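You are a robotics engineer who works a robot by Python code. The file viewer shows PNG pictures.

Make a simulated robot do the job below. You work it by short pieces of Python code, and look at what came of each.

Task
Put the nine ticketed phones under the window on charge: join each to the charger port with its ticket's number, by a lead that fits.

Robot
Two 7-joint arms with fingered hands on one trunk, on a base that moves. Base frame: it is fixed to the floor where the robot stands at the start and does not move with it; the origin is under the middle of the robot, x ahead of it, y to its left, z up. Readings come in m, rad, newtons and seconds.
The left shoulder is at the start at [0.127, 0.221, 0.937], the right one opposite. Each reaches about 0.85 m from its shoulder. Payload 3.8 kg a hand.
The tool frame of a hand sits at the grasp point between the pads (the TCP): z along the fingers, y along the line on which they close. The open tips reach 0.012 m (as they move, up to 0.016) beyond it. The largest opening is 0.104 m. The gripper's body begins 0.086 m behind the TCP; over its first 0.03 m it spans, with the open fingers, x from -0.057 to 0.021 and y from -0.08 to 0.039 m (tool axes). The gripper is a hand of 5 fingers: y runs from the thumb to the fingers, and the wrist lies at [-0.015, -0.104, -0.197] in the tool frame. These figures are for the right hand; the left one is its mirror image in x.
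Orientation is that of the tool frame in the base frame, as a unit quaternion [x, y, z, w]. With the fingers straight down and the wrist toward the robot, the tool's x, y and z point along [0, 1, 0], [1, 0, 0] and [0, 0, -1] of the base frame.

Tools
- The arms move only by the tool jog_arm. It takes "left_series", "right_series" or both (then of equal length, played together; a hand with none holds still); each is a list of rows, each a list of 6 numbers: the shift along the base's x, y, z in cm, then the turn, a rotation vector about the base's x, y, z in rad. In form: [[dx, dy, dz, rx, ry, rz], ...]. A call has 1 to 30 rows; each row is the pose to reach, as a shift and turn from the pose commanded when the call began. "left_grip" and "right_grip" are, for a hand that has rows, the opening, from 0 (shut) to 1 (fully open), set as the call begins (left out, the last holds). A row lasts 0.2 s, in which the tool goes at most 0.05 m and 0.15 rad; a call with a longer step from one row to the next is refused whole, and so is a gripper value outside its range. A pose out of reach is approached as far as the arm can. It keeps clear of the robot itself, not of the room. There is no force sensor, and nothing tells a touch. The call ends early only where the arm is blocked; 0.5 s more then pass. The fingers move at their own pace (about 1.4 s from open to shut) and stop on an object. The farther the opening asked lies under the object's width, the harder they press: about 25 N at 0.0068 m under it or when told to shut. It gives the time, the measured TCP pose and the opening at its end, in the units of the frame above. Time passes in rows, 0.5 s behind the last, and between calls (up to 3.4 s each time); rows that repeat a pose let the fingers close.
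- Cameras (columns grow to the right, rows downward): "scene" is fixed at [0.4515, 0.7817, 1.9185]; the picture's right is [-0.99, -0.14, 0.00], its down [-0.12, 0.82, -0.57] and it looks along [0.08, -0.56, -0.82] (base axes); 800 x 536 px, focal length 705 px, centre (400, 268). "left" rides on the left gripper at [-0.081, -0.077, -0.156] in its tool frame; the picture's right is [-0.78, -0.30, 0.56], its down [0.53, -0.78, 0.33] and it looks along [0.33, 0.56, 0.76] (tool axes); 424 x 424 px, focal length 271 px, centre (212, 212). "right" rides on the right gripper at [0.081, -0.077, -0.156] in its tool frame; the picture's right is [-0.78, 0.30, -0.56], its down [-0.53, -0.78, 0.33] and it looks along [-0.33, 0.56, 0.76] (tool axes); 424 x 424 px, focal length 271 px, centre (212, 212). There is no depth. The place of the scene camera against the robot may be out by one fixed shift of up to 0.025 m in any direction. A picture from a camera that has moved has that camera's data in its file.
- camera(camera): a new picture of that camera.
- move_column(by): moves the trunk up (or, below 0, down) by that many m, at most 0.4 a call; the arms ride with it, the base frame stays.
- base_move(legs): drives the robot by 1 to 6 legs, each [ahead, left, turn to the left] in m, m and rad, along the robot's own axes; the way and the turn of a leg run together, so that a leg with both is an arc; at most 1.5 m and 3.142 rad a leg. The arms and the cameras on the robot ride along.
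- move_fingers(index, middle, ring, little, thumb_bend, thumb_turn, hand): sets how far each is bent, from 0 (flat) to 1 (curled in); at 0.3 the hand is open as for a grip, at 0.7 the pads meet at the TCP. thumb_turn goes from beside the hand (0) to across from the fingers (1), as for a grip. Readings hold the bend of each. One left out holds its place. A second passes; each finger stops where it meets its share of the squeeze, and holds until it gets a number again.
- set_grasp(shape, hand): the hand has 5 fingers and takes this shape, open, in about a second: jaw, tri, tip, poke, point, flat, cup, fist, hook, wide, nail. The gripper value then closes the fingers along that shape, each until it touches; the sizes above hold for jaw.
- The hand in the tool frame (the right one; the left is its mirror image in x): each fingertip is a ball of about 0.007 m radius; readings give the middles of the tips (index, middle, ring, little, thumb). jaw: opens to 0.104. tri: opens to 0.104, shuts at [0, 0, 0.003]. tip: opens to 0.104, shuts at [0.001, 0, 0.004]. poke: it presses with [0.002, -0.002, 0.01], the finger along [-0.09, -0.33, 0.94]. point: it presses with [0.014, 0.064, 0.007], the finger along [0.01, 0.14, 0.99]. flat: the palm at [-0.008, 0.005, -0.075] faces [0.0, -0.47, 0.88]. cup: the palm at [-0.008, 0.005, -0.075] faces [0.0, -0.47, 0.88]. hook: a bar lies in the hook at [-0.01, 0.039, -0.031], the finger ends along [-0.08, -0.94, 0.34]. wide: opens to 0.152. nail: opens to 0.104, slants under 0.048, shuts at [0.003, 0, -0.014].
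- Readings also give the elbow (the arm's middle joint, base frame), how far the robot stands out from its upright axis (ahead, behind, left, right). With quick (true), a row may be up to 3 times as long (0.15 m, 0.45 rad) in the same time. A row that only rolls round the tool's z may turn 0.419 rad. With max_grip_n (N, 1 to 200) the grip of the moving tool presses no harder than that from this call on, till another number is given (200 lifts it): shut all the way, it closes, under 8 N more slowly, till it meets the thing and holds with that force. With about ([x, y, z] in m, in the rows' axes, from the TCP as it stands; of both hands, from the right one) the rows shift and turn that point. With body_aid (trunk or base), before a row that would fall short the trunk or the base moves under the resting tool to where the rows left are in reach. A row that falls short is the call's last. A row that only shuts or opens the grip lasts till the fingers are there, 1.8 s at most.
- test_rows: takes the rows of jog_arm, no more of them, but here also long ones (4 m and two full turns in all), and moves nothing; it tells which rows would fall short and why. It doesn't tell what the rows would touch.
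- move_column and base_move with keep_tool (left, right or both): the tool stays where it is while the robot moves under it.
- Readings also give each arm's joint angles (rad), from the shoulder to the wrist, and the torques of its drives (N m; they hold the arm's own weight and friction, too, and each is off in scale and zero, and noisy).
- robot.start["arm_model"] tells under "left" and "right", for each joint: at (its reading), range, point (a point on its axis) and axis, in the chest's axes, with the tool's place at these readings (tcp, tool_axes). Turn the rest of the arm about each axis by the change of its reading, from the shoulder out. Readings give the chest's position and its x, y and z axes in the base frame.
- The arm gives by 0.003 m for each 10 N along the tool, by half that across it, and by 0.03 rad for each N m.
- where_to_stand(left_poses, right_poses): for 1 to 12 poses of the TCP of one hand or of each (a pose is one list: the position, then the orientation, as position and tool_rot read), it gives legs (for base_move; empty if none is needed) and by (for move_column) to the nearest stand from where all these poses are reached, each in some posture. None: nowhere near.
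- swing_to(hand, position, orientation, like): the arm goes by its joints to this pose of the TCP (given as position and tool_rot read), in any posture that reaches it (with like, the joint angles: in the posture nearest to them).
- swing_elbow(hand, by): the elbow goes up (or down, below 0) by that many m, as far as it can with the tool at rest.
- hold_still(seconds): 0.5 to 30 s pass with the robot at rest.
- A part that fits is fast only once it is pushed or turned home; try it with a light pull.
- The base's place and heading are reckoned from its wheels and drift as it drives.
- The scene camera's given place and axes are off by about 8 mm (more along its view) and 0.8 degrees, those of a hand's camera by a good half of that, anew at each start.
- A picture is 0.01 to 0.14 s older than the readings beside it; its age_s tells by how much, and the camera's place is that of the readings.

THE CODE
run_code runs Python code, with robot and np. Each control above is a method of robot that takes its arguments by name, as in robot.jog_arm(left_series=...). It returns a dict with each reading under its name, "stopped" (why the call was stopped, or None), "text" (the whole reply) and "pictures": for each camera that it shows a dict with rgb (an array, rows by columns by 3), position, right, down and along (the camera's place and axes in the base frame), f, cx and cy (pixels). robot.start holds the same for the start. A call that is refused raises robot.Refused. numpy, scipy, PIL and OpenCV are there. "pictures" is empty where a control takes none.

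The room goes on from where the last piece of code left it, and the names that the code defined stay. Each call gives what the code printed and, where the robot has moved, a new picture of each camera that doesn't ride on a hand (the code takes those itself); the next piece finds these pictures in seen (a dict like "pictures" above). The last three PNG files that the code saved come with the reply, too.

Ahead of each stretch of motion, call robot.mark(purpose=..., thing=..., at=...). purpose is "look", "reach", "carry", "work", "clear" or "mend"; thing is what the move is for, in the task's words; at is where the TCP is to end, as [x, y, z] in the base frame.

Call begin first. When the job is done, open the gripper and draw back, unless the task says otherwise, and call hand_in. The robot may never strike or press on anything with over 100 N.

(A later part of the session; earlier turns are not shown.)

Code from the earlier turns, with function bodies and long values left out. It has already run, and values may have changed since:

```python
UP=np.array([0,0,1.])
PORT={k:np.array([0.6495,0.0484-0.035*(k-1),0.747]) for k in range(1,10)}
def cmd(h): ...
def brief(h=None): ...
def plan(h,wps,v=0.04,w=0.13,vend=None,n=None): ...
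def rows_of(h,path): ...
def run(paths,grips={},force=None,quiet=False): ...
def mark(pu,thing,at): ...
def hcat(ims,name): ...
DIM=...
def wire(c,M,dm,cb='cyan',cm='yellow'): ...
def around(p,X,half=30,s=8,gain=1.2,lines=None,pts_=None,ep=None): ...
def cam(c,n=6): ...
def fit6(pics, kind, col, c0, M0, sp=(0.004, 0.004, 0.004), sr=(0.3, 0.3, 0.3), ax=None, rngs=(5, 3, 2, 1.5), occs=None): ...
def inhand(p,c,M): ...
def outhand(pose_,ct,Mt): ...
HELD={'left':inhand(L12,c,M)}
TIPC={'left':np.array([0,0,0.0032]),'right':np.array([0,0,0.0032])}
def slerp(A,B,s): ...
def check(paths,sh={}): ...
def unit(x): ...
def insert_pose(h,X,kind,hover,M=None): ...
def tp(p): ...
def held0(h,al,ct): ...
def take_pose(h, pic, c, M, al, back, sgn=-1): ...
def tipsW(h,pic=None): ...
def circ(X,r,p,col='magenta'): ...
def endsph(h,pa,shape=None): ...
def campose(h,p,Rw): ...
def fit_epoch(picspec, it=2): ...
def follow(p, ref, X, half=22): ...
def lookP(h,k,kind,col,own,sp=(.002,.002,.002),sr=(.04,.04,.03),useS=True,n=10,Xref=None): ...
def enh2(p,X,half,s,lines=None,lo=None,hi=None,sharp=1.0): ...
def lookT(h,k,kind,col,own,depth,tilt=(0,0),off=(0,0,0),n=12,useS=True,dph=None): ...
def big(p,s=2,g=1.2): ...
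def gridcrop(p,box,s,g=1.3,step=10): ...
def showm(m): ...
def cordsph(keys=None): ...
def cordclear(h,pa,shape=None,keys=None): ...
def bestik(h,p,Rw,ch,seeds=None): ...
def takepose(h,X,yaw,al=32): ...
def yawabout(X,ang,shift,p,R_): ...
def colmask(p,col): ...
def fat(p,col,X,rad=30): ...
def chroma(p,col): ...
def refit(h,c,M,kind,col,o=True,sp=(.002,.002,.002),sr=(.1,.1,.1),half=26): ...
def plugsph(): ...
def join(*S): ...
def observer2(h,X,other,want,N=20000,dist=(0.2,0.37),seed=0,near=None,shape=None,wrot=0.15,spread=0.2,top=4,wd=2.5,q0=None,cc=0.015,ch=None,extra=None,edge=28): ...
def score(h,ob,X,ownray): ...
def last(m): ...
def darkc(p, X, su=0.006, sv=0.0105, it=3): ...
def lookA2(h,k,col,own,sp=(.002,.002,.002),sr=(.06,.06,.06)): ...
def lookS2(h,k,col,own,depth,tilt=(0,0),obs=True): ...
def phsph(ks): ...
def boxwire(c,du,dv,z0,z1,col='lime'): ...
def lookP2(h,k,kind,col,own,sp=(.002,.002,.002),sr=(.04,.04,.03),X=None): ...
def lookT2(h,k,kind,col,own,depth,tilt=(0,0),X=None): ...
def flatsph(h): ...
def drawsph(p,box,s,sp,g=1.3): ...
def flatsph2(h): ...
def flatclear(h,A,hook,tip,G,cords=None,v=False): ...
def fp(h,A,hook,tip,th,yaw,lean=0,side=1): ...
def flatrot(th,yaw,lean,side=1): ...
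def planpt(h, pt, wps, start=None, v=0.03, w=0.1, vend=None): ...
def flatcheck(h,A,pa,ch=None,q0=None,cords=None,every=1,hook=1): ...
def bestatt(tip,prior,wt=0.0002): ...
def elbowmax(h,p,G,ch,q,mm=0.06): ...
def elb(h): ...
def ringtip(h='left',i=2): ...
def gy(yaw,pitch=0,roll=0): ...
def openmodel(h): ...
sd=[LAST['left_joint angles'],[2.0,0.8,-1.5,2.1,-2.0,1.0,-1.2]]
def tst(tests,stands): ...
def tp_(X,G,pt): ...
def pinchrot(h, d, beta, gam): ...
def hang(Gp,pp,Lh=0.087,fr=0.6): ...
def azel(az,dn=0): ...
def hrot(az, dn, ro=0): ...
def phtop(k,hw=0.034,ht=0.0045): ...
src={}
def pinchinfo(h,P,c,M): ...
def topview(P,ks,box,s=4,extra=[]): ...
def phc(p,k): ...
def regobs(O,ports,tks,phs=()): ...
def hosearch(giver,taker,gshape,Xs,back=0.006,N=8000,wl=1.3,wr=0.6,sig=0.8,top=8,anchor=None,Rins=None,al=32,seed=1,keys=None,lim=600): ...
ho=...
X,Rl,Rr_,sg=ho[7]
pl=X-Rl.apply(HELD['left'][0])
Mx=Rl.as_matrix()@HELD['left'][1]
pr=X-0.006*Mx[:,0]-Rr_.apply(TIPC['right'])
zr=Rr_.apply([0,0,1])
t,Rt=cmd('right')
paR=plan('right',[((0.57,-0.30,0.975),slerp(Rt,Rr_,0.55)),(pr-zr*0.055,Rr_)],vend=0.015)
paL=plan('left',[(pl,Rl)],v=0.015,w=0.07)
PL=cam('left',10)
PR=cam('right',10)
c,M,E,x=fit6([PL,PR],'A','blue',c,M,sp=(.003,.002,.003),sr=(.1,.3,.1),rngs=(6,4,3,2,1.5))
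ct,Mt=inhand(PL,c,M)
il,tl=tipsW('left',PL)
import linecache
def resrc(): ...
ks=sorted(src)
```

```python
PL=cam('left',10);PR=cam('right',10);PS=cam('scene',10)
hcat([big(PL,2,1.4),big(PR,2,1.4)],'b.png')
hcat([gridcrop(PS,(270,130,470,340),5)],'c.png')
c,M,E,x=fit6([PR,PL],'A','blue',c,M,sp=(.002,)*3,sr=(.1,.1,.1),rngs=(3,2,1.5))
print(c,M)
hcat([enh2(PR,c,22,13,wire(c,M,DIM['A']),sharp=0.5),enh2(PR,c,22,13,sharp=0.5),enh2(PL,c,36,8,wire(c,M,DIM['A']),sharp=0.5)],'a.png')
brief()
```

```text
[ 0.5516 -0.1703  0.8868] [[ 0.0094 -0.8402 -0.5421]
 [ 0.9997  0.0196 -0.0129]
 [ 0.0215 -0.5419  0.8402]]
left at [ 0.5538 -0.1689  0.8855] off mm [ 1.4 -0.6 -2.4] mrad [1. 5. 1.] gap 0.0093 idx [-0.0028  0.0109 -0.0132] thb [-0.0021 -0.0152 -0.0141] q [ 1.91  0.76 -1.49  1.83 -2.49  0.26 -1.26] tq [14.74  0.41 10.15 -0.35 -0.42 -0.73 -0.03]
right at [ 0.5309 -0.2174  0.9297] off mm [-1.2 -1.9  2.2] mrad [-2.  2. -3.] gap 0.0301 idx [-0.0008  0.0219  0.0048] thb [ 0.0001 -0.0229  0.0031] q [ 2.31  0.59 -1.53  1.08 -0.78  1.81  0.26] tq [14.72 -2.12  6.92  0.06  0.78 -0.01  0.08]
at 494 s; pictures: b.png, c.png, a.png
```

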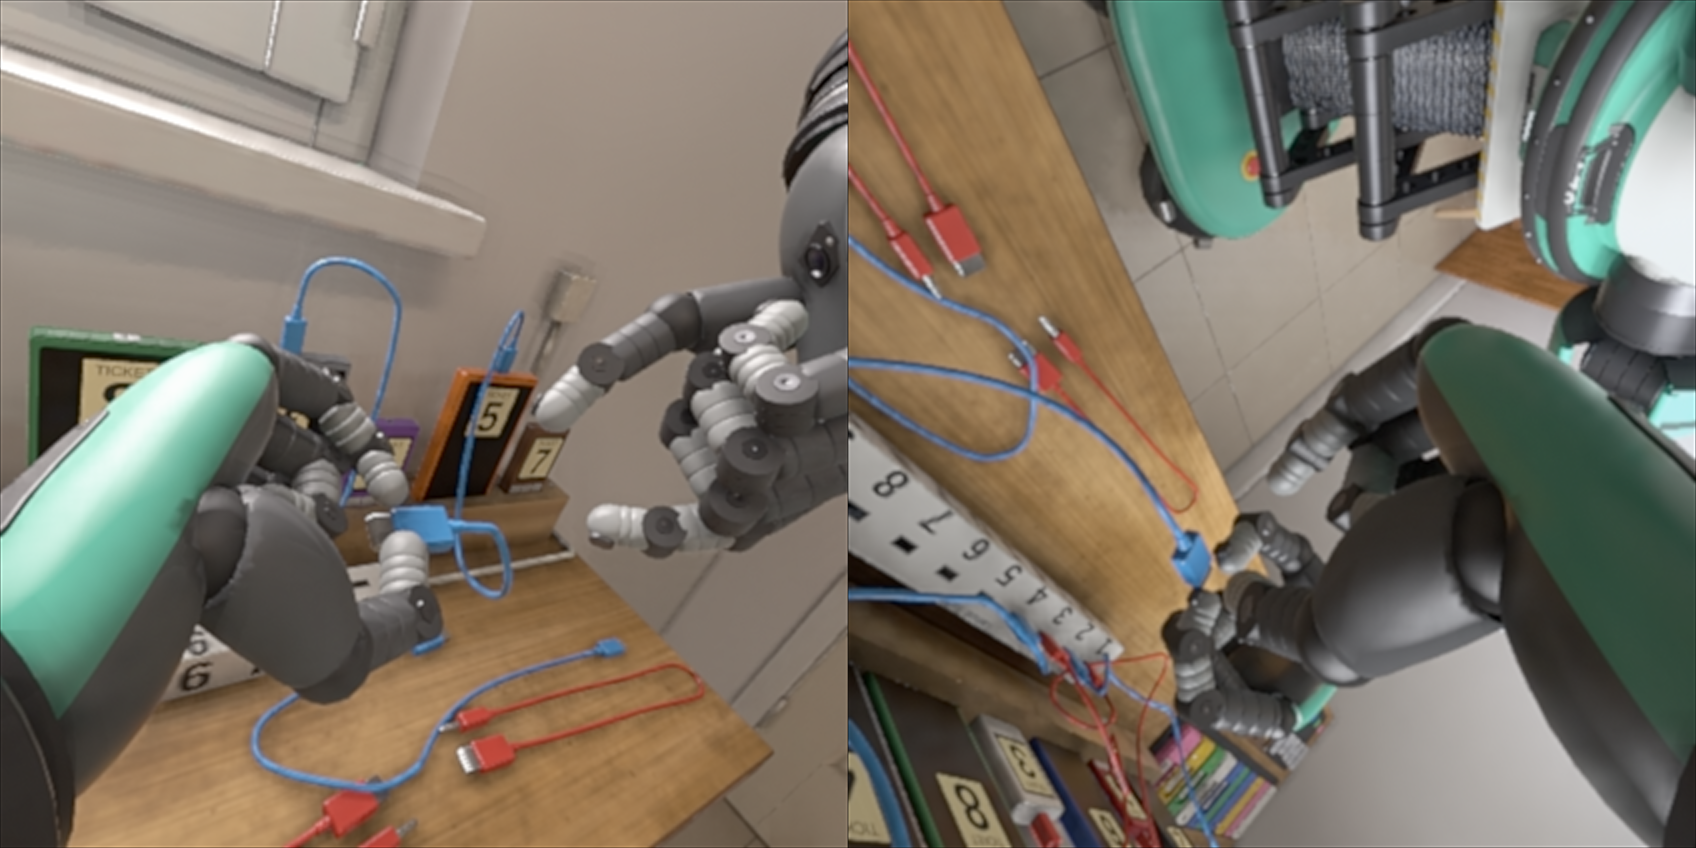

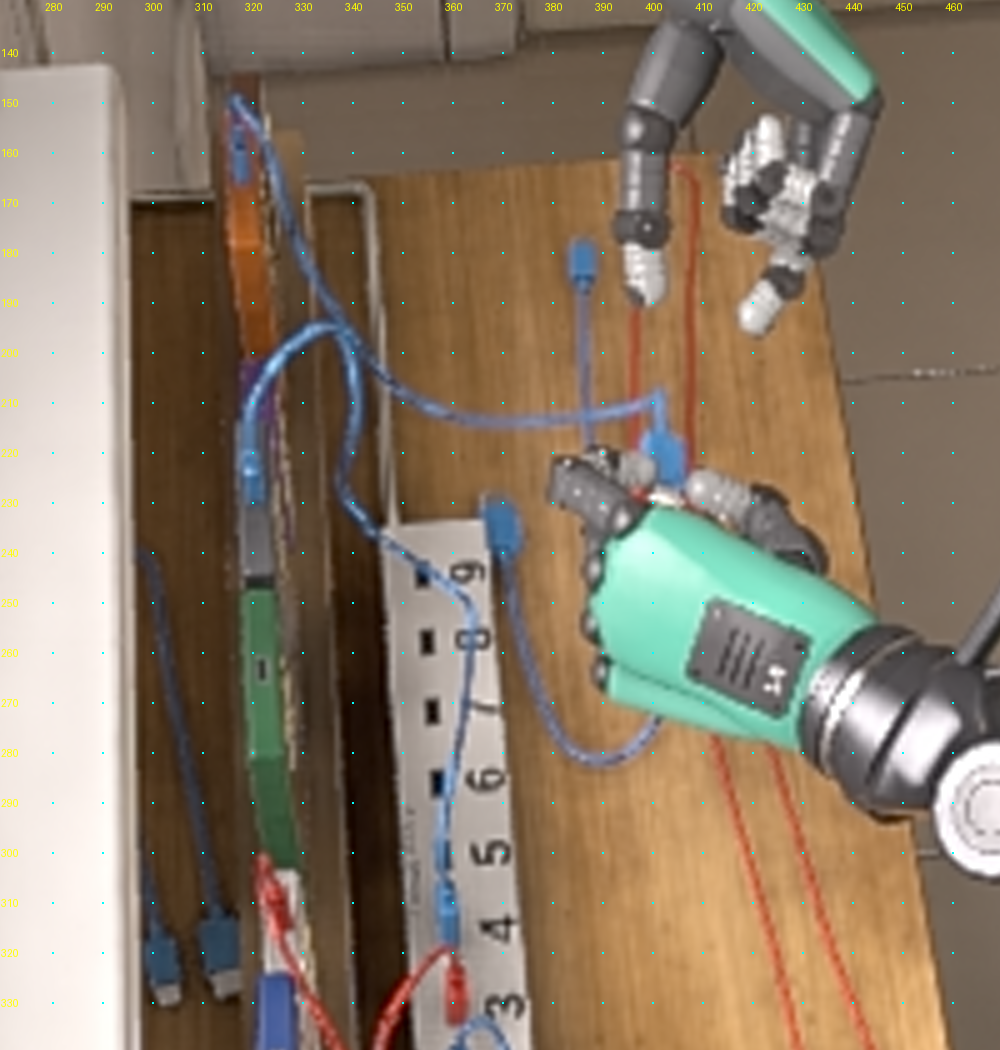

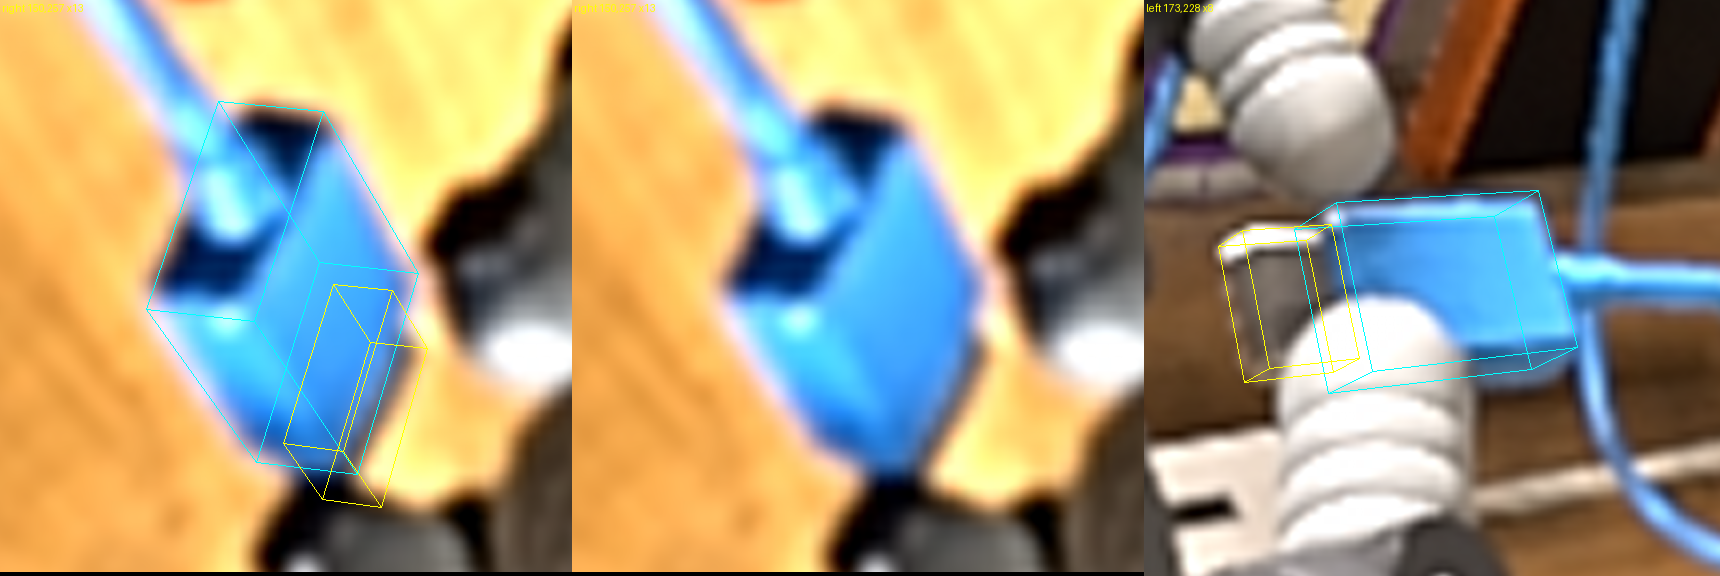

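```python
pt,Gt=take_pose('right',PR,c,M,32,0.006,sgn=1);zr=Gt.apply([0,0,1]);t,Rt=cmd('right')
print(pt,zr,Gt.apply([0,1,0]),'turn',np.degrees((Gt*Rt.inv()).magnitude()),'offset in tool',Gt.inv().apply(t-pt))
paR=plan('right',[(pt-zr*0.018,Gt),(pt,Gt)],v=0.015,vend=0.006)
check({'right':paR},{'right':('tip',0.03)})
print(robot.test_rows(right_series=rows_of('right',paR))['text'][:200])
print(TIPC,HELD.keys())
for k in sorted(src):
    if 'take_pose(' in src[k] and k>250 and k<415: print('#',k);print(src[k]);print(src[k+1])
```

```text
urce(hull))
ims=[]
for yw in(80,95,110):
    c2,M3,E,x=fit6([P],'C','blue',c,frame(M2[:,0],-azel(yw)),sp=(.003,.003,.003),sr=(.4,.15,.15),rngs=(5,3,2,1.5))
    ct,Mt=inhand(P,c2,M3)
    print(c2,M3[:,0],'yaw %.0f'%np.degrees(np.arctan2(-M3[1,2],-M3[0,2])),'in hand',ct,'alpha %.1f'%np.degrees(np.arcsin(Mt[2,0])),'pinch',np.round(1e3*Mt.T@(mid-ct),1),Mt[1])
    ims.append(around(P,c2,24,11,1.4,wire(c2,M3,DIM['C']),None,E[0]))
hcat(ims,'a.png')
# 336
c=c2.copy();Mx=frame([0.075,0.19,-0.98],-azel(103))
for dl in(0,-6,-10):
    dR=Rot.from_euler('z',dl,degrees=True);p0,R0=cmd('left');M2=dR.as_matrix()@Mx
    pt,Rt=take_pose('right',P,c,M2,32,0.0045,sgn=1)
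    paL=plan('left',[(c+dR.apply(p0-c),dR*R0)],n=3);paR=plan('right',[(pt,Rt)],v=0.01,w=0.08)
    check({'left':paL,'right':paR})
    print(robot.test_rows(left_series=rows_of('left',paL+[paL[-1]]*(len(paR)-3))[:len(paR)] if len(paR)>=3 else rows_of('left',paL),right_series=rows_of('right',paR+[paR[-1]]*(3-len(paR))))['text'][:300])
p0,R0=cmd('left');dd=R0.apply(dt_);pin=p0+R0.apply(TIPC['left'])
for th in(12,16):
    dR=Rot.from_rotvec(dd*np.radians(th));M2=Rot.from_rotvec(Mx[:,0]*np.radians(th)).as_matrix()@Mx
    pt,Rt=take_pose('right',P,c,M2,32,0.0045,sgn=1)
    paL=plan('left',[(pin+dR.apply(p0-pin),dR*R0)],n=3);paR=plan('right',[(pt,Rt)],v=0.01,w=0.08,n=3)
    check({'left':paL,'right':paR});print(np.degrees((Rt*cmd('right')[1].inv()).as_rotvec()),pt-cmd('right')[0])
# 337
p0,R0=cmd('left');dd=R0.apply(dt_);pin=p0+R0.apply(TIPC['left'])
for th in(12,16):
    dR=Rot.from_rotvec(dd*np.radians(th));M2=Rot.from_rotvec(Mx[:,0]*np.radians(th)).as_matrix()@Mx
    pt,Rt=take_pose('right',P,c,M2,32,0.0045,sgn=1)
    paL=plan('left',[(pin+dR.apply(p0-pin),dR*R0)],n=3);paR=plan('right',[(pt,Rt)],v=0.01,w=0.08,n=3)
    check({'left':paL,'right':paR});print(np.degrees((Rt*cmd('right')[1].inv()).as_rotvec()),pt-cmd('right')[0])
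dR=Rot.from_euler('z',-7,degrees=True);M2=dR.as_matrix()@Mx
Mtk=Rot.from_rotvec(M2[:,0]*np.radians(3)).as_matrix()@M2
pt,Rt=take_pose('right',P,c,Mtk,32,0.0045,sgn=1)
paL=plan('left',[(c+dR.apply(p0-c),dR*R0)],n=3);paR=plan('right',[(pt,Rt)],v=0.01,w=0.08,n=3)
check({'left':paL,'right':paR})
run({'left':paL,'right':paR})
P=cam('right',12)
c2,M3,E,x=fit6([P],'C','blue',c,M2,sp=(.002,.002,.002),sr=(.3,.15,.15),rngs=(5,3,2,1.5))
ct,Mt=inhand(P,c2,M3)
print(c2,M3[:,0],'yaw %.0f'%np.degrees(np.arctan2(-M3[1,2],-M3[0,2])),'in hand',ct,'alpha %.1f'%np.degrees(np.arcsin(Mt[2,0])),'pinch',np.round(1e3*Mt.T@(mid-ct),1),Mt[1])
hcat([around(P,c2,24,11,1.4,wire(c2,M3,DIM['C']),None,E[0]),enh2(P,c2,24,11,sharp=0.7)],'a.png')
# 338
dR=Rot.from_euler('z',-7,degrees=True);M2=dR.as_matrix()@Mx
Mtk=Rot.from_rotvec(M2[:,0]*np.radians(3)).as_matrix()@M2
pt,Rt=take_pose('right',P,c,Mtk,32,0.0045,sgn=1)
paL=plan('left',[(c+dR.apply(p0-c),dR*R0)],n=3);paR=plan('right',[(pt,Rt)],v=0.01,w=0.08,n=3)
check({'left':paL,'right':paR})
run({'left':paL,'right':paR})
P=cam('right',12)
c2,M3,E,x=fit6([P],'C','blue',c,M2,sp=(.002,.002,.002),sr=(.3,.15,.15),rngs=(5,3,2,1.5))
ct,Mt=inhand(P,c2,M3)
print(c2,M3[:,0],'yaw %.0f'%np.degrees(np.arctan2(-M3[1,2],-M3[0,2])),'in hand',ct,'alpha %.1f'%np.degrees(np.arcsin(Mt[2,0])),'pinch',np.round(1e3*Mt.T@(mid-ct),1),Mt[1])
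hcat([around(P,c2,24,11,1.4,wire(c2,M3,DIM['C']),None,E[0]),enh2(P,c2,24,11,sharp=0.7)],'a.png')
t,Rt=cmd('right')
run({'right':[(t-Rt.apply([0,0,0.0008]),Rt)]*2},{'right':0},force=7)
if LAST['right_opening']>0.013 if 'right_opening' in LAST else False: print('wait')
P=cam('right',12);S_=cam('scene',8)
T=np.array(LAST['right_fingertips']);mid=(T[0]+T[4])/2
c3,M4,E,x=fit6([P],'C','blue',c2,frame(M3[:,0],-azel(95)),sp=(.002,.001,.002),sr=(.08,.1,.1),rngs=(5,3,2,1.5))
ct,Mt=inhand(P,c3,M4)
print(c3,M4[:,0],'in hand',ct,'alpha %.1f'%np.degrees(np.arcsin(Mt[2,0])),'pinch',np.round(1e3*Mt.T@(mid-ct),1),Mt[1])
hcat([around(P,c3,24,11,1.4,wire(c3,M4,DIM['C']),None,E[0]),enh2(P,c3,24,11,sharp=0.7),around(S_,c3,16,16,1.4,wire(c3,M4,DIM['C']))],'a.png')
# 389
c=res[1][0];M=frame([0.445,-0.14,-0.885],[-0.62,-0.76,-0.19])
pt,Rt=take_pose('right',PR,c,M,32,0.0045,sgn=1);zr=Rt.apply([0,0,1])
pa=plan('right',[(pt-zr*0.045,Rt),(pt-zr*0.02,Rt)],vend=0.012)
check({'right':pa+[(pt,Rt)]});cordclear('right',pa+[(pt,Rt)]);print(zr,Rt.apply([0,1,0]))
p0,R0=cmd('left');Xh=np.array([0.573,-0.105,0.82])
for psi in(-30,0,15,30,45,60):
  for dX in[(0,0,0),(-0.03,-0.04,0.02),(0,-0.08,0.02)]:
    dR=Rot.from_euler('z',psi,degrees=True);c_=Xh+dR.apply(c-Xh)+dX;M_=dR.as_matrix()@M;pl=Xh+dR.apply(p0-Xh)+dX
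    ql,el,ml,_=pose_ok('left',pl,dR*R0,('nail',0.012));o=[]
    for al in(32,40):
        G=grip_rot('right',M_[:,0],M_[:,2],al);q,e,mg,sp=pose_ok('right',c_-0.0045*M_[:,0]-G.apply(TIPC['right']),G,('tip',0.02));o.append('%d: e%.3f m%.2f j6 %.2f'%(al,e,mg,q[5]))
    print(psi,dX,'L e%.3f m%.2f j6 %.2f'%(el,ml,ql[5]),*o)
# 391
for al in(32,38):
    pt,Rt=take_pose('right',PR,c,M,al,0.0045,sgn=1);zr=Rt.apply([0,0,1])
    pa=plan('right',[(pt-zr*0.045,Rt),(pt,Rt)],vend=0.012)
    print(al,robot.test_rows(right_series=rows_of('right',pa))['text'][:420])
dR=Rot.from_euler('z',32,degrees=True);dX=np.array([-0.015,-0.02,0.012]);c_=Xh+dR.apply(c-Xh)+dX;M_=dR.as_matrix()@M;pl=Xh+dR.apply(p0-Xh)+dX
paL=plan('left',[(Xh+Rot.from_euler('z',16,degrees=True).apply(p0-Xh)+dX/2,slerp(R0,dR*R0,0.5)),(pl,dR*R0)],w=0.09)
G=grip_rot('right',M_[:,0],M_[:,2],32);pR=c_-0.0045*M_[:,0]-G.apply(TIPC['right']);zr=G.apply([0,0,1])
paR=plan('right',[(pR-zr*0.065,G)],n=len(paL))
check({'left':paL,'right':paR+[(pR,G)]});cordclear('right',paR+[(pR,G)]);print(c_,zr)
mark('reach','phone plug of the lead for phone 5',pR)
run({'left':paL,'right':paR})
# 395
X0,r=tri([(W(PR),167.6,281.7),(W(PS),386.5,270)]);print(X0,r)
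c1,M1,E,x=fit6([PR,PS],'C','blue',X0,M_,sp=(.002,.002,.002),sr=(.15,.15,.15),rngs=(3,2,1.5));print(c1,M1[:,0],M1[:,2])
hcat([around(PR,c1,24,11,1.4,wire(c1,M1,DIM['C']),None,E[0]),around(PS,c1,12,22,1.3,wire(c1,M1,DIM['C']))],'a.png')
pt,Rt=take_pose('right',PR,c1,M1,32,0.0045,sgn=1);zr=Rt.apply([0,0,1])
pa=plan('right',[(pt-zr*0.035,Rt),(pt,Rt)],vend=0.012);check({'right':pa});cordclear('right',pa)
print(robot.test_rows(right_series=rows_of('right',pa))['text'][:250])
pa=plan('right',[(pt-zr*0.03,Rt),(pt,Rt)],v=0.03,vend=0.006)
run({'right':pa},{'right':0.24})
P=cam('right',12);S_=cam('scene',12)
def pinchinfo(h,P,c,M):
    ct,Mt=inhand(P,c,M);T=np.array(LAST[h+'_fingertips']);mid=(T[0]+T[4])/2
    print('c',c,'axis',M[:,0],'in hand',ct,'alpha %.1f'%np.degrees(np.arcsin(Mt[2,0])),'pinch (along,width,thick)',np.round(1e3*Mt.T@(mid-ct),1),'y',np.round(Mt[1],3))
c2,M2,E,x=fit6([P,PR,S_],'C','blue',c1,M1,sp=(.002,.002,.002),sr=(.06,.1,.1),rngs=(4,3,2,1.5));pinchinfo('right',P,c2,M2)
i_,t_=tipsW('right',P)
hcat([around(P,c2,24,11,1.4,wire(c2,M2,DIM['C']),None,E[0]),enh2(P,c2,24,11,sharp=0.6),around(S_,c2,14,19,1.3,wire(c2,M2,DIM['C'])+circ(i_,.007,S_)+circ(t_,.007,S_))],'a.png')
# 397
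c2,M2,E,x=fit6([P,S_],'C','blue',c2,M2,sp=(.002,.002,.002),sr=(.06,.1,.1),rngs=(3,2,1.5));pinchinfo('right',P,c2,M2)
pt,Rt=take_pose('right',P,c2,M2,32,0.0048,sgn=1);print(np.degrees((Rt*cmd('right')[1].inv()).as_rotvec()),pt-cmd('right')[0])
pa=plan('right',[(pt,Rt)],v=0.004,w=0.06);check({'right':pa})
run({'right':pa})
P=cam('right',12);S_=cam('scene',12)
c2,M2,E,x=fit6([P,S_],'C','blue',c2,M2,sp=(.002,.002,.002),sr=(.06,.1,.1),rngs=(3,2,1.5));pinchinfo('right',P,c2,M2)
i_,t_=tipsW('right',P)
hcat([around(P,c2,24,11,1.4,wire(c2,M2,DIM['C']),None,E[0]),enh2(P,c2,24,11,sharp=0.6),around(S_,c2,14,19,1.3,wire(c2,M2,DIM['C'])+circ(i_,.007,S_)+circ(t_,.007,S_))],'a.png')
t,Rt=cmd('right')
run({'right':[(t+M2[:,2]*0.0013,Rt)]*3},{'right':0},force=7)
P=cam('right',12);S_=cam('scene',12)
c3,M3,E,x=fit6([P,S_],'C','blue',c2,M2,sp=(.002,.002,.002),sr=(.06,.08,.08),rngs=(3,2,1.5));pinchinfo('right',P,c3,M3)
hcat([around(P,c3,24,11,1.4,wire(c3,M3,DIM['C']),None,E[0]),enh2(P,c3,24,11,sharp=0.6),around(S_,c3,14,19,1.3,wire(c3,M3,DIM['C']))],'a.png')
at 494 s; pictures: scene
```

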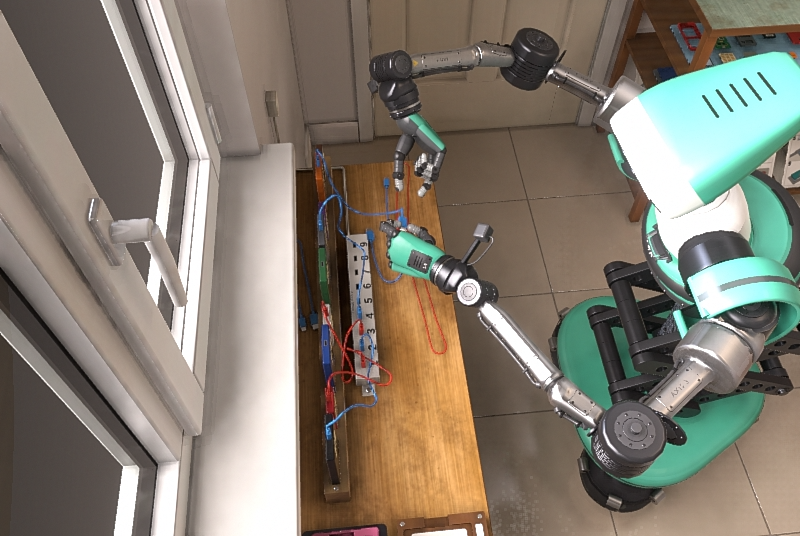

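```python
print(pt,zr,Gt.apply([0,1,0]),'turn',np.degrees((Gt*Rt.inv()).magnitude()),'offset in tool',Gt.inv().apply(t-pt))
check({'right':paR},{'right':('tip',0.03)})
print(robot.test_rows(right_series=rows_of('right',paR))['text'][:200])
print(TIPC)
```

```text
[ 0.5508 -0.1768  0.8879] [ 0.4653  0.5418 -0.6999] [-0.8386  0.0169 -0.5444] turn 11.966425635813001 offset in tool [ 0.0088 -0.0066 -0.0574]
right n 6 err 0.0000 margin 0.25 |j6| 1.61 body ((0.1382, 21, 'ph4'), 5) fingers ((0.1216, 3, 'ph4'), 5) q [ 2.3   0.54 -1.56  1.21 -0.95  1.61  0.42]
between (0.0064, 5)
every row is in reach
right fingertips at the last pose, as now bent (base frame): [[0.563, -0.046, 0.873], [0.563, -0.068, 0.928], [0.555, -0.06, 0.943], [0.549, -0.056, 0.952], [0.599, -0.039, 0.899
{'left': array([0.    , 0.    , 0.0032]), 'right': array([0.    , 0.    , 0.0032])}
at 494 s; pictures: scene
```

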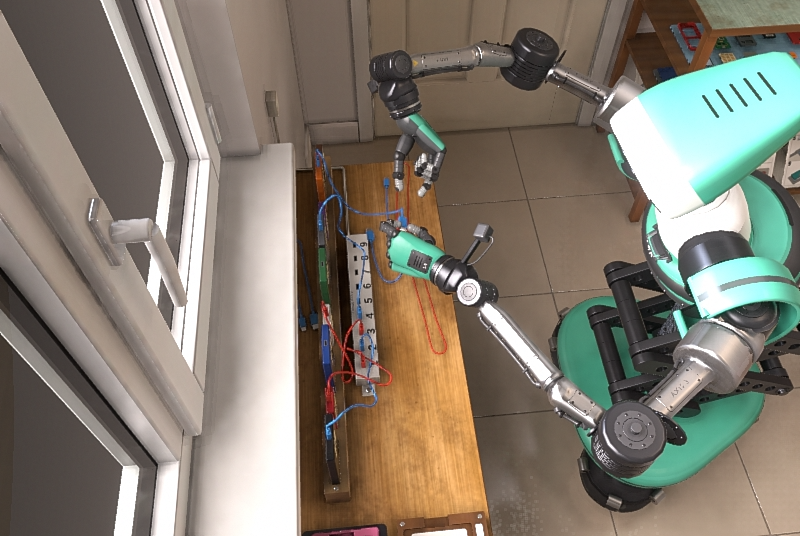

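```python
mark('reach','charger plug of lead 5',pt)
paR=plan('right',[(pt-zr*0.03,Gt),(pt-zr*0.014,Gt)],v=0.015,vend=0.008)
run({'right':paR})
P=cam('right',12);O=cam('left',12)
c,M,E,x=fit6([P,O],'A','blue',c,M,sp=(.002,)*3,sr=(.2,.1,.1),rngs=(3,2,1.5));pinchinfo('right',P,c,M);print(M[:,2])
i_,t_=tipsW('right',P)
hcat([enh2(P,c,26,11,wire(c,M,DIM['A']),sharp=0.5),enh2(P,c,26,11,sharp=0.5),enh2(O,c,41,7,wire(c,M,DIM['A'])+circ(i_,.007,O)+circ(t_,.007,O),sharp=0.5)],'a.png')
```

```text
right at [ 0.5452 -0.1864  0.8967] off mm [ 0.9 -2.  -1. ] mrad [ 0.  1. -1.] gap 0.0301 idx [-0.0008  0.0219  0.0048] thb [ 0.0001 -0.0229  0.0031] q [ 2.33  0.58 -1.58  1.24 -0.92  1.61  0.42] tq [14.37 -2.2   7.21 -0.48  0.57 -0.06  0.  ]
c [ 0.5519 -0.1712  0.8863] axis [0.0848 0.9954 0.0445] in hand [-0.0054  0.0006  0.0178] alpha 33.3 pinch (along,width,thick) [-11.7  -1.    8.9] y [-0.077  0.991 -0.112]
[-0.4474 -0.0019  0.8943]
at 495 s; pictures: scene, a.png
```

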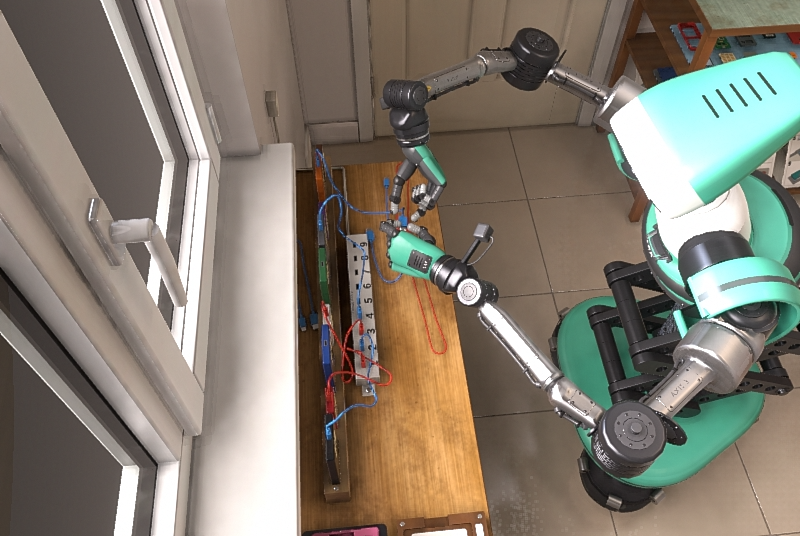

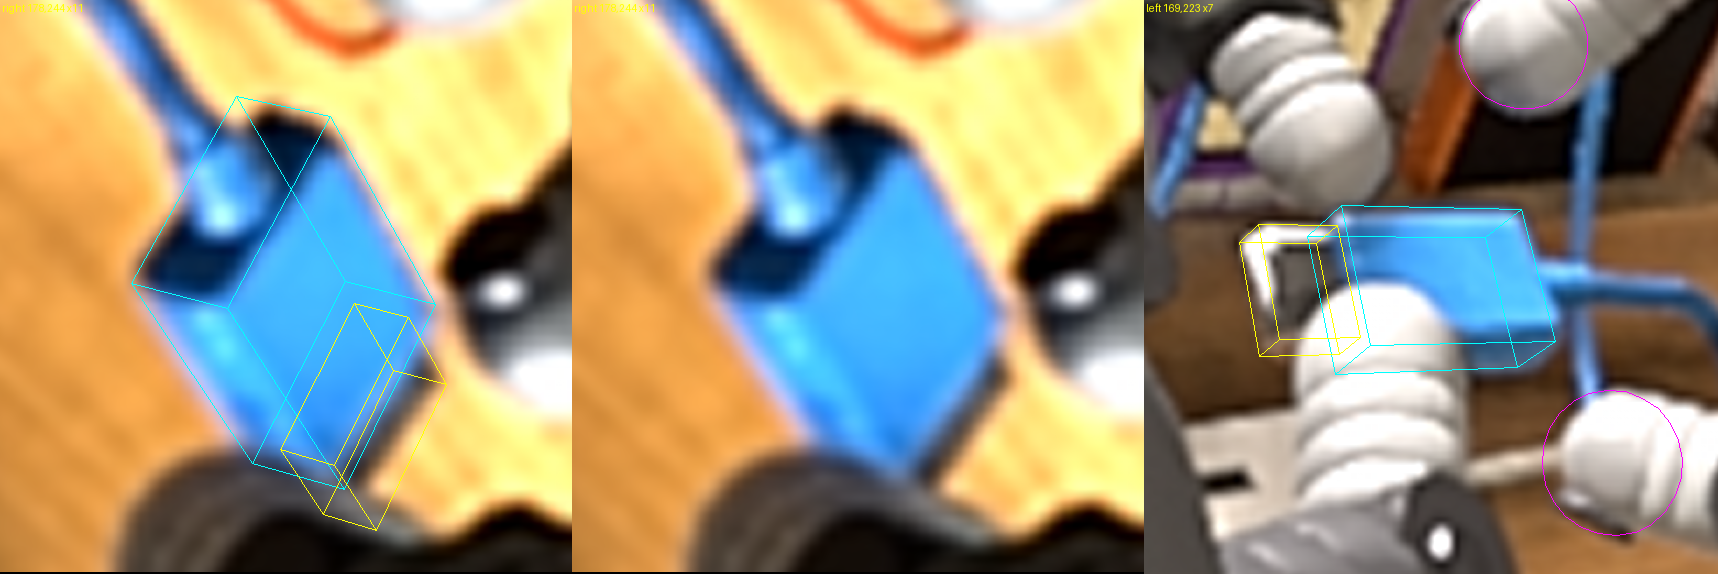

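```python
pt,Gt=take_pose('right',P,c,M,32,0.0055,sgn=1)
paR=plan('right',[(pt,Gt)],v=0.006,w=0.06);check({'right':paR},{'right':('tip',0.03)})
run({'right':paR})
P=cam('right',12);O=cam('left',12)
c,M,E,x=fit6([P,O],'A','blue',c,M,sp=(.002,)*3,sr=(.15,.1,.1),rngs=(3,2,1.5));pinchinfo('right',P,c,M);print(M[:,2])
i_,t_=tipsW('right',P)
hcat([enh2(P,c,26,11,wire(c,M,DIM['A']),sharp=0.5),enh2(P,c,26,11,sharp=0.5),enh2(O,c,41,7,wire(c,M,DIM['A'])+circ(i_,.007,O)+circ(t_,.007,O),sharp=0.5)],'a.png')
```

```text
right n 4 err 0.0000 margin 0.35 |j6| 1.62 body ((0.136, 21, 'ph4'), 3) fingers ((0.1226, 3, 'ph4'), 3) q [ 2.29  0.51 -1.56  1.12 -0.88  1.65  0.49]
between (0.0081, 3)
right at [ 0.5491 -0.177   0.8895] off mm [ 0.4  0.4 -0. ] mrad [-5. -2.  1.] gap 0.0301 idx [-0.0008  0.0219  0.0048] thb [ 0.0001 -0.0229  0.0031] q [ 2.3   0.51 -1.58  1.13 -0.87  1.65  0.48] tq [15.16 -1.76  7.01  0.21  0.6  -0.15  0.05]
c [ 0.5516 -0.1705  0.8864] axis [0.084  0.9941 0.0692] in hand [-0.0036 -0.0001  0.0059] alpha 30.5 pinch (along,width,thick) [-3.8 -0.5 -0. ] y [-0.015  0.999  0.036]
[-0.4817 -0.0203  0.8761]
at 497 s; pictures: scene, a.png
```

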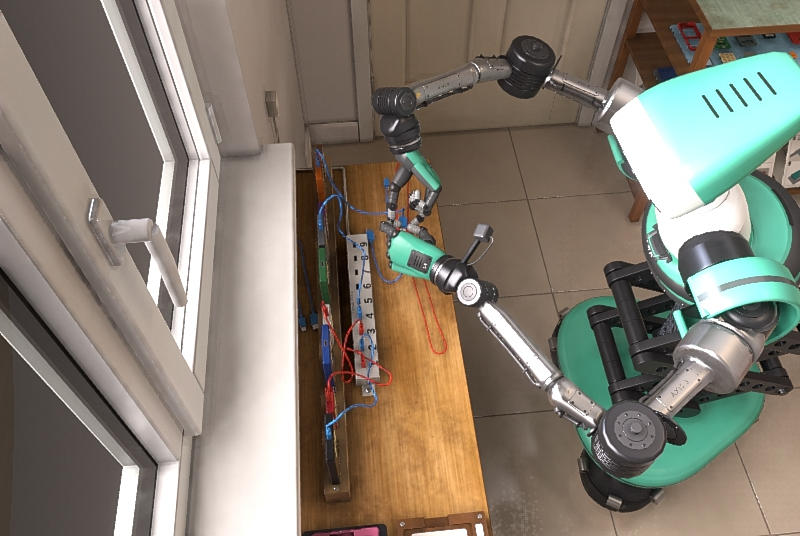

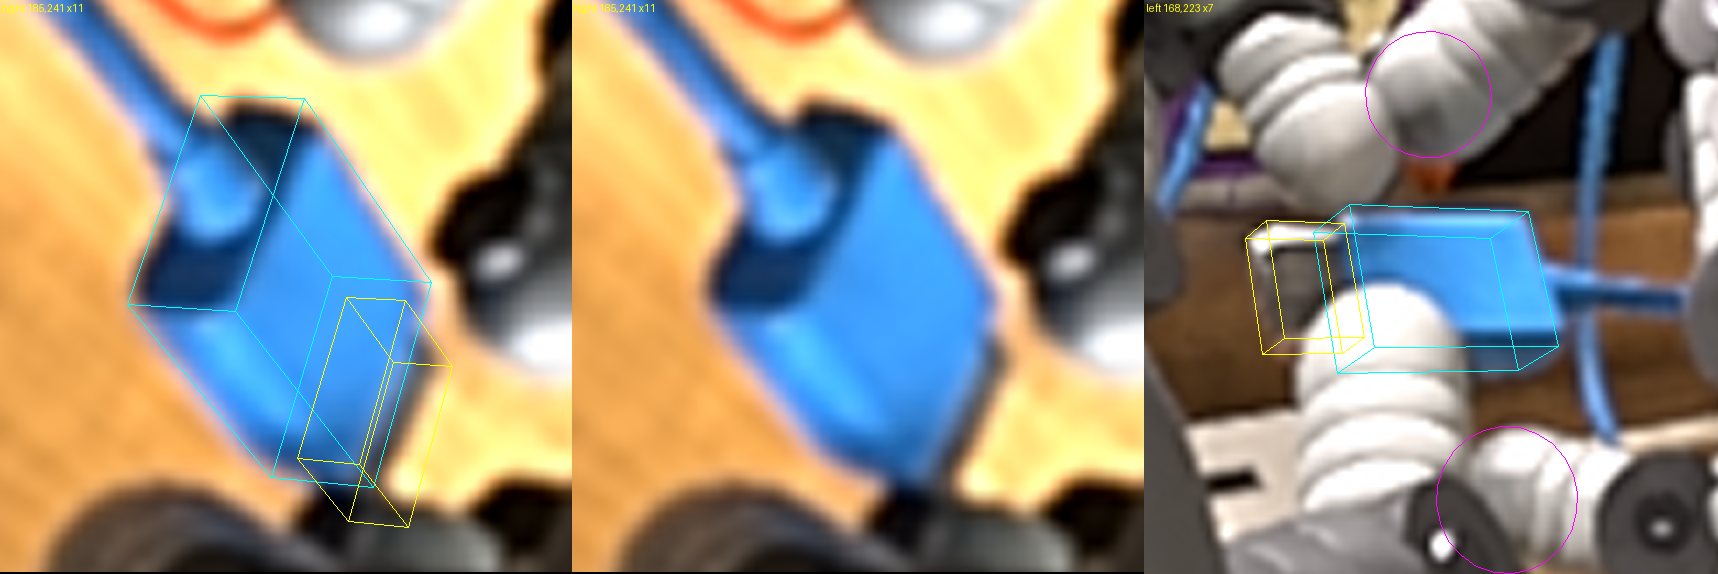

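```python
t,Rt=cmd('right')
run({'right':[(t-M[:,0]*0.0017,Rt)]*3},{'right':0},force=12)
P=cam('right',12);O=cam('left',12)
c,M,E,x=fit6([P,O],'A','blue',c,M,sp=(.002,)*3,sr=(.1,.1,.1),rngs=(3,2,1.5));pinchinfo('right',P,c,M);print(M[:,2])
i_,t_=tipsW('right',P)
hcat([enh2(P,c,26,11,wire(c,M,DIM['A']),sharp=0.5),enh2(P,c,26,11,sharp=0.5),enh2(O,c,41,7,wire(c,M,DIM['A'])+circ(i_,.007,O)+circ(t_,.007,O),sharp=0.5)],'a.png')
```

```text
right at [ 0.5481 -0.1799  0.8894] off mm [-0.4 -0.9 -0. ] mrad [-4. -2.  0.] gap 0.0105 idx [-0.0002  0.0138  0.0047] thb [ 0.0008 -0.0145  0.0035] q [ 2.3   0.52 -1.58  1.13 -0.87  1.65  0.48] tq [15.43 -2.08  6.94 -0.48  0.66 -0.07  0.01]
c [ 0.5516 -0.1703  0.8868] axis [0.1137 0.9879 0.1054] in hand [-0.0053 -0.0006  0.0076] alpha 29.4 pinch (along,width,thick) [-6.6 -0.2  0.2] y [-0.058  0.994  0.091]
[-0.5305 -0.0293  0.8472]
at 498 s; pictures: scene, a.png
```

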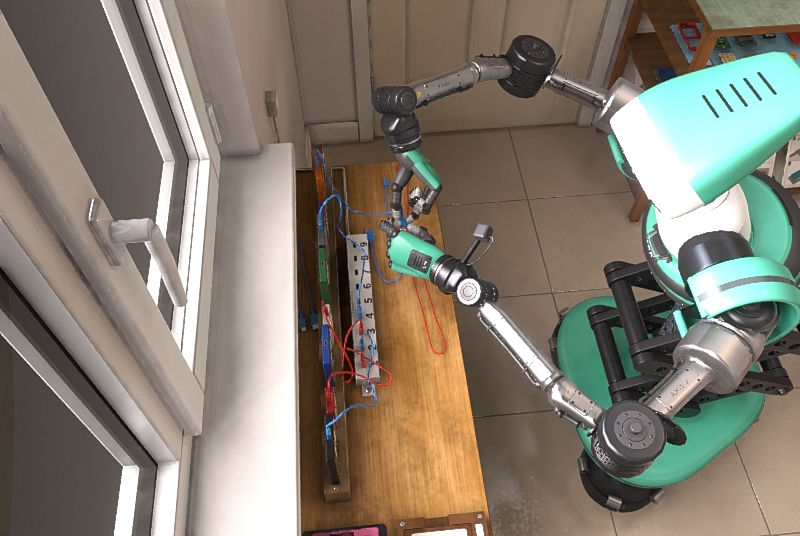

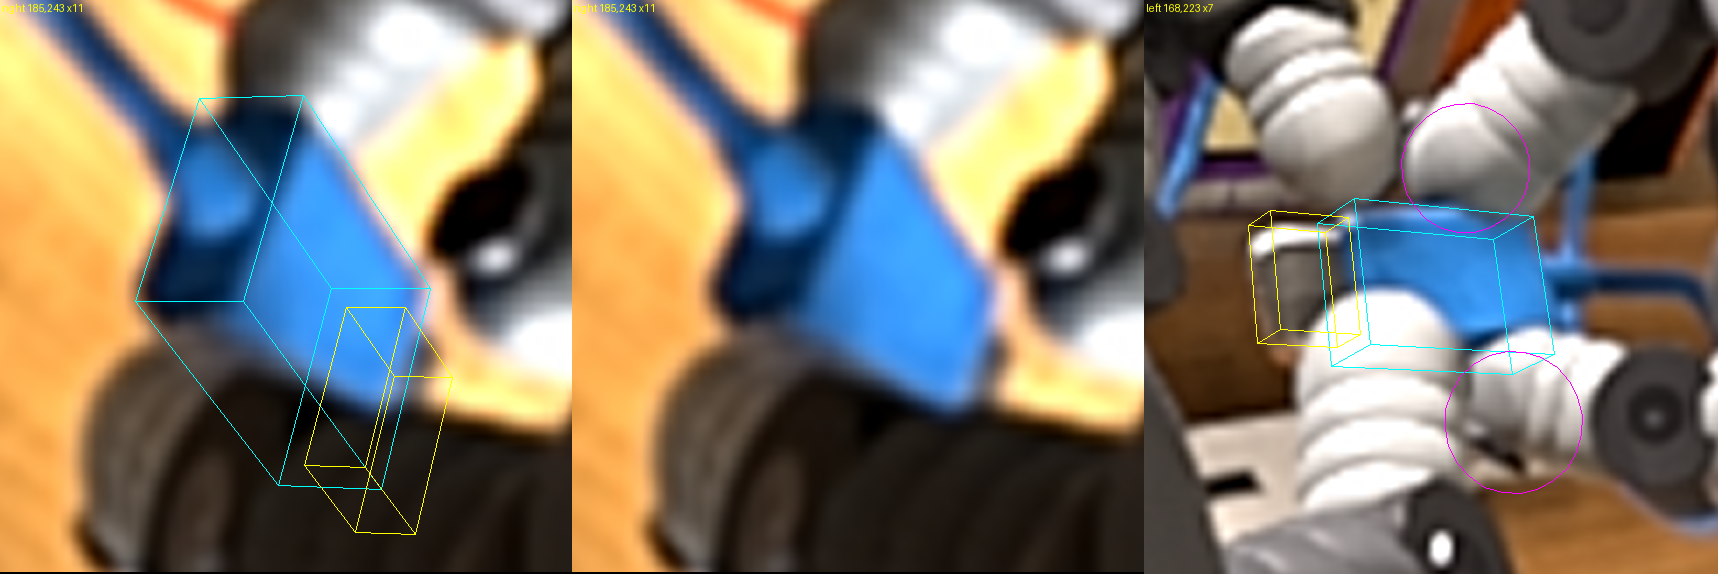

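```python
ct,Mt=inhand(P,c,M);HELD['right']=held0('right',30,ct+np.array([0,0.0002,0]));print(HELD['right'])
X=PORT[5];ph,Gh=insert_pose('right',X,'A',0.012);t,Rt=cmd('right');zr=Gh.apply([0,0,1])
print(ph,zr,Gh.apply([0,1,0]),np.degrees((Gh*Rt.inv()).magnitude()))
paR=plan('right',[((0.565,-0.145,0.855),slerp(Rt,Gh,0.5)),(ph+np.array([-0.035,-0.004,0.012]),Gh),(ph,Gh)],v=0.03,w=0.12,vend=0.01)
check({'right':paR});cordclear('right',paR,keys=[1,2,3,4])
print(robot.test_rows(right_series=rows_of('right',paR))['text'][:200])
ob=observer2('left',X+UP*0.004,endsph('right',paR),unit([-0.62,0.73,0.3]),shape=('nail',0.035),dist=(0.28,0.37),spread=0.08,cc=0.02)
```

```text
(array([ 0.0053, -0.0004,  0.0076]), array([[-0.866,  0.   , -0.5  ],
       [ 0.   ,  1.   ,  0.   ],
       [ 0.5  ,  0.   , -0.866]]))
[ 0.6379 -0.0927  0.7814] [ 0.866  0.    -0.5  ] [ 0. -1.  0.] 111.05642529513278
right n 20 err 0.0000 margin 0.26 |j6| 1.66 body ((0.0168, 7, 'charger'), 19) fingers ((0.0224, 0, 'charger'), 19) q [ 2.22 -0.14 -2.09  1.14 -2.21  1.66  0.13]
between (-0.0679, 15)
cords right (0.0143, 19, 3, [0.647, -0.058, 0.782])
right hand would fall short: row 13, 14, 15, 16, 17, 18, 19, 20 (row 13: the arm would meet the other arm; short by 0.003 m and 0.052 rad; the last pose is in reach with the trunk moved by 0.05 m; wit
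[7169  256 6372 4649  753] 801
at 498 s; pictures: scene
```

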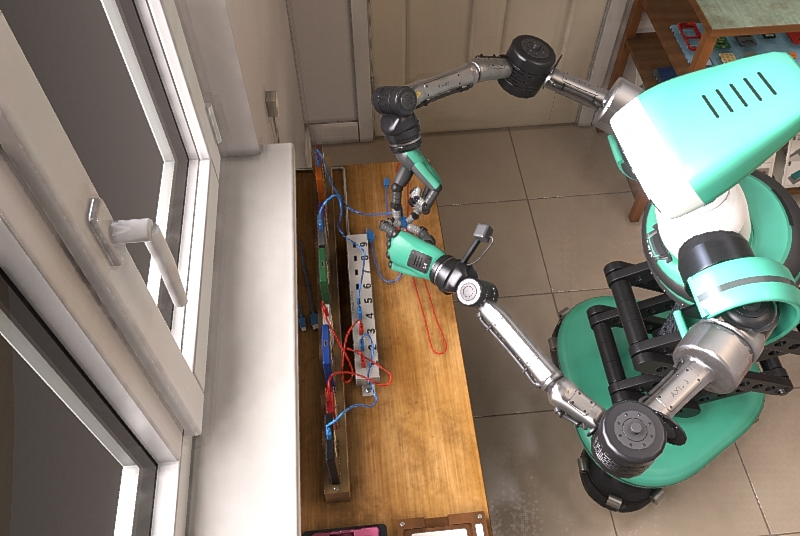

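```python
HELD['right']=held0('right',30,(0.0053,-0.0004,0.0076));print(HELD['right'][0])
ph,Gh=insert_pose('right',X,'A',0.012)
paR=plan('right',[((0.565,-0.145,0.855),slerp(Rt,Gh,0.5)),(ph+np.array([-0.035,-0.004,0.012]),Gh),(ph,Gh)],v=0.03,w=0.12,vend=0.01)
check({'right':paR});cordclear('right',paR,keys=[1,2,3,4])
for k in sorted(src):
    for l in src[k].splitlines():
        if 'observer2(' in l and k>300 and k<415: print(k,l[:300])
print(sd)
for q0 in sd[:2]:
    ob=observer2('left',X+UP*0.004,endsph('right',paR),unit([-0.62,0.73,0.3]),shape=('nail',0.035),dist=(0.28,0.37),spread=0.1,cc=0.02,q0=np.array(q0,float),wrot=0.05)
```

```text
[-0.0053 -0.0004  0.0076]
right n 20 err 0.0000 margin 0.26 |j6| 1.65 body ((0.0221, 7, 'charger'), 19) fingers ((0.0317, 0, 'charger'), 19) q [ 2.23 -0.15 -2.08  1.12 -2.21  1.65  0.11]
between (-0.0698, 15)
cords right (0.0065, 19, 2, [0.631, -0.124, 0.821])
308 ob=observer2('left',PORT[4]+UP*0.004,oth,unit([-0.62,0.73,0.3]),shape=('tip',0.026),N=12000,dist=(0.28,0.37),spread=0.1,extra=ex)
309 ob=observer2('left',PORT[4]+UP*0.004,oth,unit([-0.62,0.73,0.3]),shape=('tip',0.026),N=12000,dist=(0.28,0.37),spread=0.1,extra=ex)
340 ob=observer2('left',PH[4]+UP*0.004,oth,unit([-0.55,0.8,0.22]),shape=('tip',0.022),N=12000,dist=(0.28,0.37),spread=0.1,near=(np.array([0.55,0.1,0.92]),hrot(-60,35)),q0=[2.2,0.8,-1.45,1.8,-1.74,0.92,-1.33],cc=0.025)
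341 ob=observer2('left',PH[4]+UP*0.004,oth,unit([-0.58,0.75,0.33]),shape=('tip',0.022),N=16000,dist=(0.29,0.37),spread=0.07,near=(np.array([0.53,0.05,0.92]),hrot(-85,30)),q0=[2.2,0.8,-1.45,1.8,-1.74,0.92,-1.33],cc=0.055,top=5)
399 ob=observer2('left',PH[5]+UP*0.004,oth,unit([-0.62,0.72,0.31]),shape=('nail',0.012),N=16000,dist=(0.28,0.37),spread=0.08,near=(np.array([0.54,-0.18,0.87]),hrot(-88,25)),q0=[2.2,0.8,-1.45,1.8,-1.74,0.92,-1.33],cc=0.04,top=5,wrot=0.3)
[[1.712, 0.798, -1.274, 2.435, -2.194, 1.312, -0.274], [2.0, 0.8, -1.5, 2.1, -2.0, 1.0, -1.2]]
cost 1.03 D 0.28 tcp [0.642 0.02  0.846] z [ 0.84 -0.27 -0.46] y [-0.18 -0.96  0.24] turn 120 cam [0.482 0.126 0.831] px [302. 159.] q [ 1.53  0.87 -0.94  1.58 -1.21  0.6   1.41] cordlos 0.023
cost 1.07 D 0.28 tcp [0.645 0.027 0.889] z [ 0.91 -0.39 -0.16] y [-0.35 -0.91  0.23] turn 132 cam [0.511 0.146 0.818] px [364. 122.] q [ 1.47  0.89 -0.88  1.54 -0.7   0.57  0.71] cordlos 0.020
cost 1.07 D 0.30 tcp [0.635 0.019 0.844] z [ 0.79 -0.31 -0.53] y [-0.26 -0.95  0.16] turn 123 cam [0.486 0.142 0.846] px [286. 175.] q [ 1.56  0.83 -0.91  1.51 -1.21  0.8   1.36] cordlos 0.021
cost 1.09 D 0.29 tcp [0.659 0.057 0.868] z [ 0.93  0.09 -0.35] y [ 0.08 -1.   -0.02] turn 134 cam [0.478 0.12  0.847] px [269.  63.] q [ 1.42  0.82 -0.75  1.74 -2.08  0.71  1.92] cordlos 0.022
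[7178  416 6363 4617  685] 741
[7178  416 6363 4617  685] 741
at 498 s; pictures: none, as the robot has not moved
```

```python
for k in (309,310,311,312,313): print('#',k);print(src[k][:1500])
print(cmd('left')[1].as_matrix())
```

```text
# 309
pred=dens(np.array([[0.647,-0.057,0.80],[0.64,-0.04,0.84],[0.61,0.0,0.83],[0.58,0.04,0.77],[0.56,0.09,0.725],[0.54,0.25,0.725]]),40)
ex=(np.array(pred),np.full(len(pred),0.003))
ob=observer2('left',PORT[4]+UP*0.004,oth,unit([-0.62,0.73,0.3]),shape=('tip',0.026),N=12000,dist=(0.28,0.37),spread=0.1,extra=ex)
# 310
po,Ro=ob[2];p0,R0=cmd('left')
paL=[(p0,R0)]+plan('left',[(p0+np.array([0.005,0.02,0.015]),slerp(R0,Ro,0.2)),(np.array([0.57,0.17,0.86]),slerp(R0,Ro,0.7)),(po,Ro)],vend=0.02)
paR=[cmd('right')]*2+plan('right',[(ph+np.array([-0.02,0.0,0.045]),Rh),(ph,Rh)],vend=0.012)
check({'left':paL,'right':paR},{'left':('tip',0.026)});cordclear('left',paL,('tip',0.026));cordclear('right',paR)

# 311
po=po+np.array([-0.008,0.003,0])
paL=[(p0,R0)]+plan('left',[(p0+np.array([0.005,0.02,0.015]),slerp(R0,Ro,0.2)),(np.array([0.565,0.172,0.86]),slerp(R0,Ro,0.7)),(po,Ro)],vend=0.02)
mark('carry','charger plug of the lead for phone 4 to port 4',ph)
run({'left':paL,'right':paR},{'left':0.25})
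PL=cam('left',10);PR=cam('right',10)
hcat([big(PL,2,1.4),big(PR,2,1.4)],'a.png')
print(inspect.getsource(regobs));print(inspect.getsource(regauto))
# 312
print(inspect.getsource(darkc));print(inspect.getsource(reg))
regobs(PL,[4,5],[3])
OREF={k:PL[k] for k in('position','right','down','along','pose','ep','adj') if k in PL}
regauto(PR,ports=[5,8,9],tks=[8,4,9,3])
c,M,P,O=lookA2('right',4,'blue',([5,8,9],[8,4,9,3]))
# 313
own=([8,9],[3])
c,M,P,O=quiet(lookA2,'right',4,'blue',own) if False else lookA2('right',4,'blue',own)
HELD['right']=inhand(P,c,M)
X=PORT[4]+np.array([-0.0007,0.0006,0])
pt,Rt=correct('right',c,M,'A',X,0.0012)
mark('work','charger plug into port 4',pt)
run({'right':plan('right',[(pt,Rt)],v=0.005)})
c,M,P,O=lookA2('right',4,'blue',own)
[[ 0.3377  0.9373  0.0864]
 [ 0.4236 -0.0694 -0.9032]
 [-0.8405  0.3416 -0.4205]]
at 498 s; pictures: none, as the robot has not moved
```

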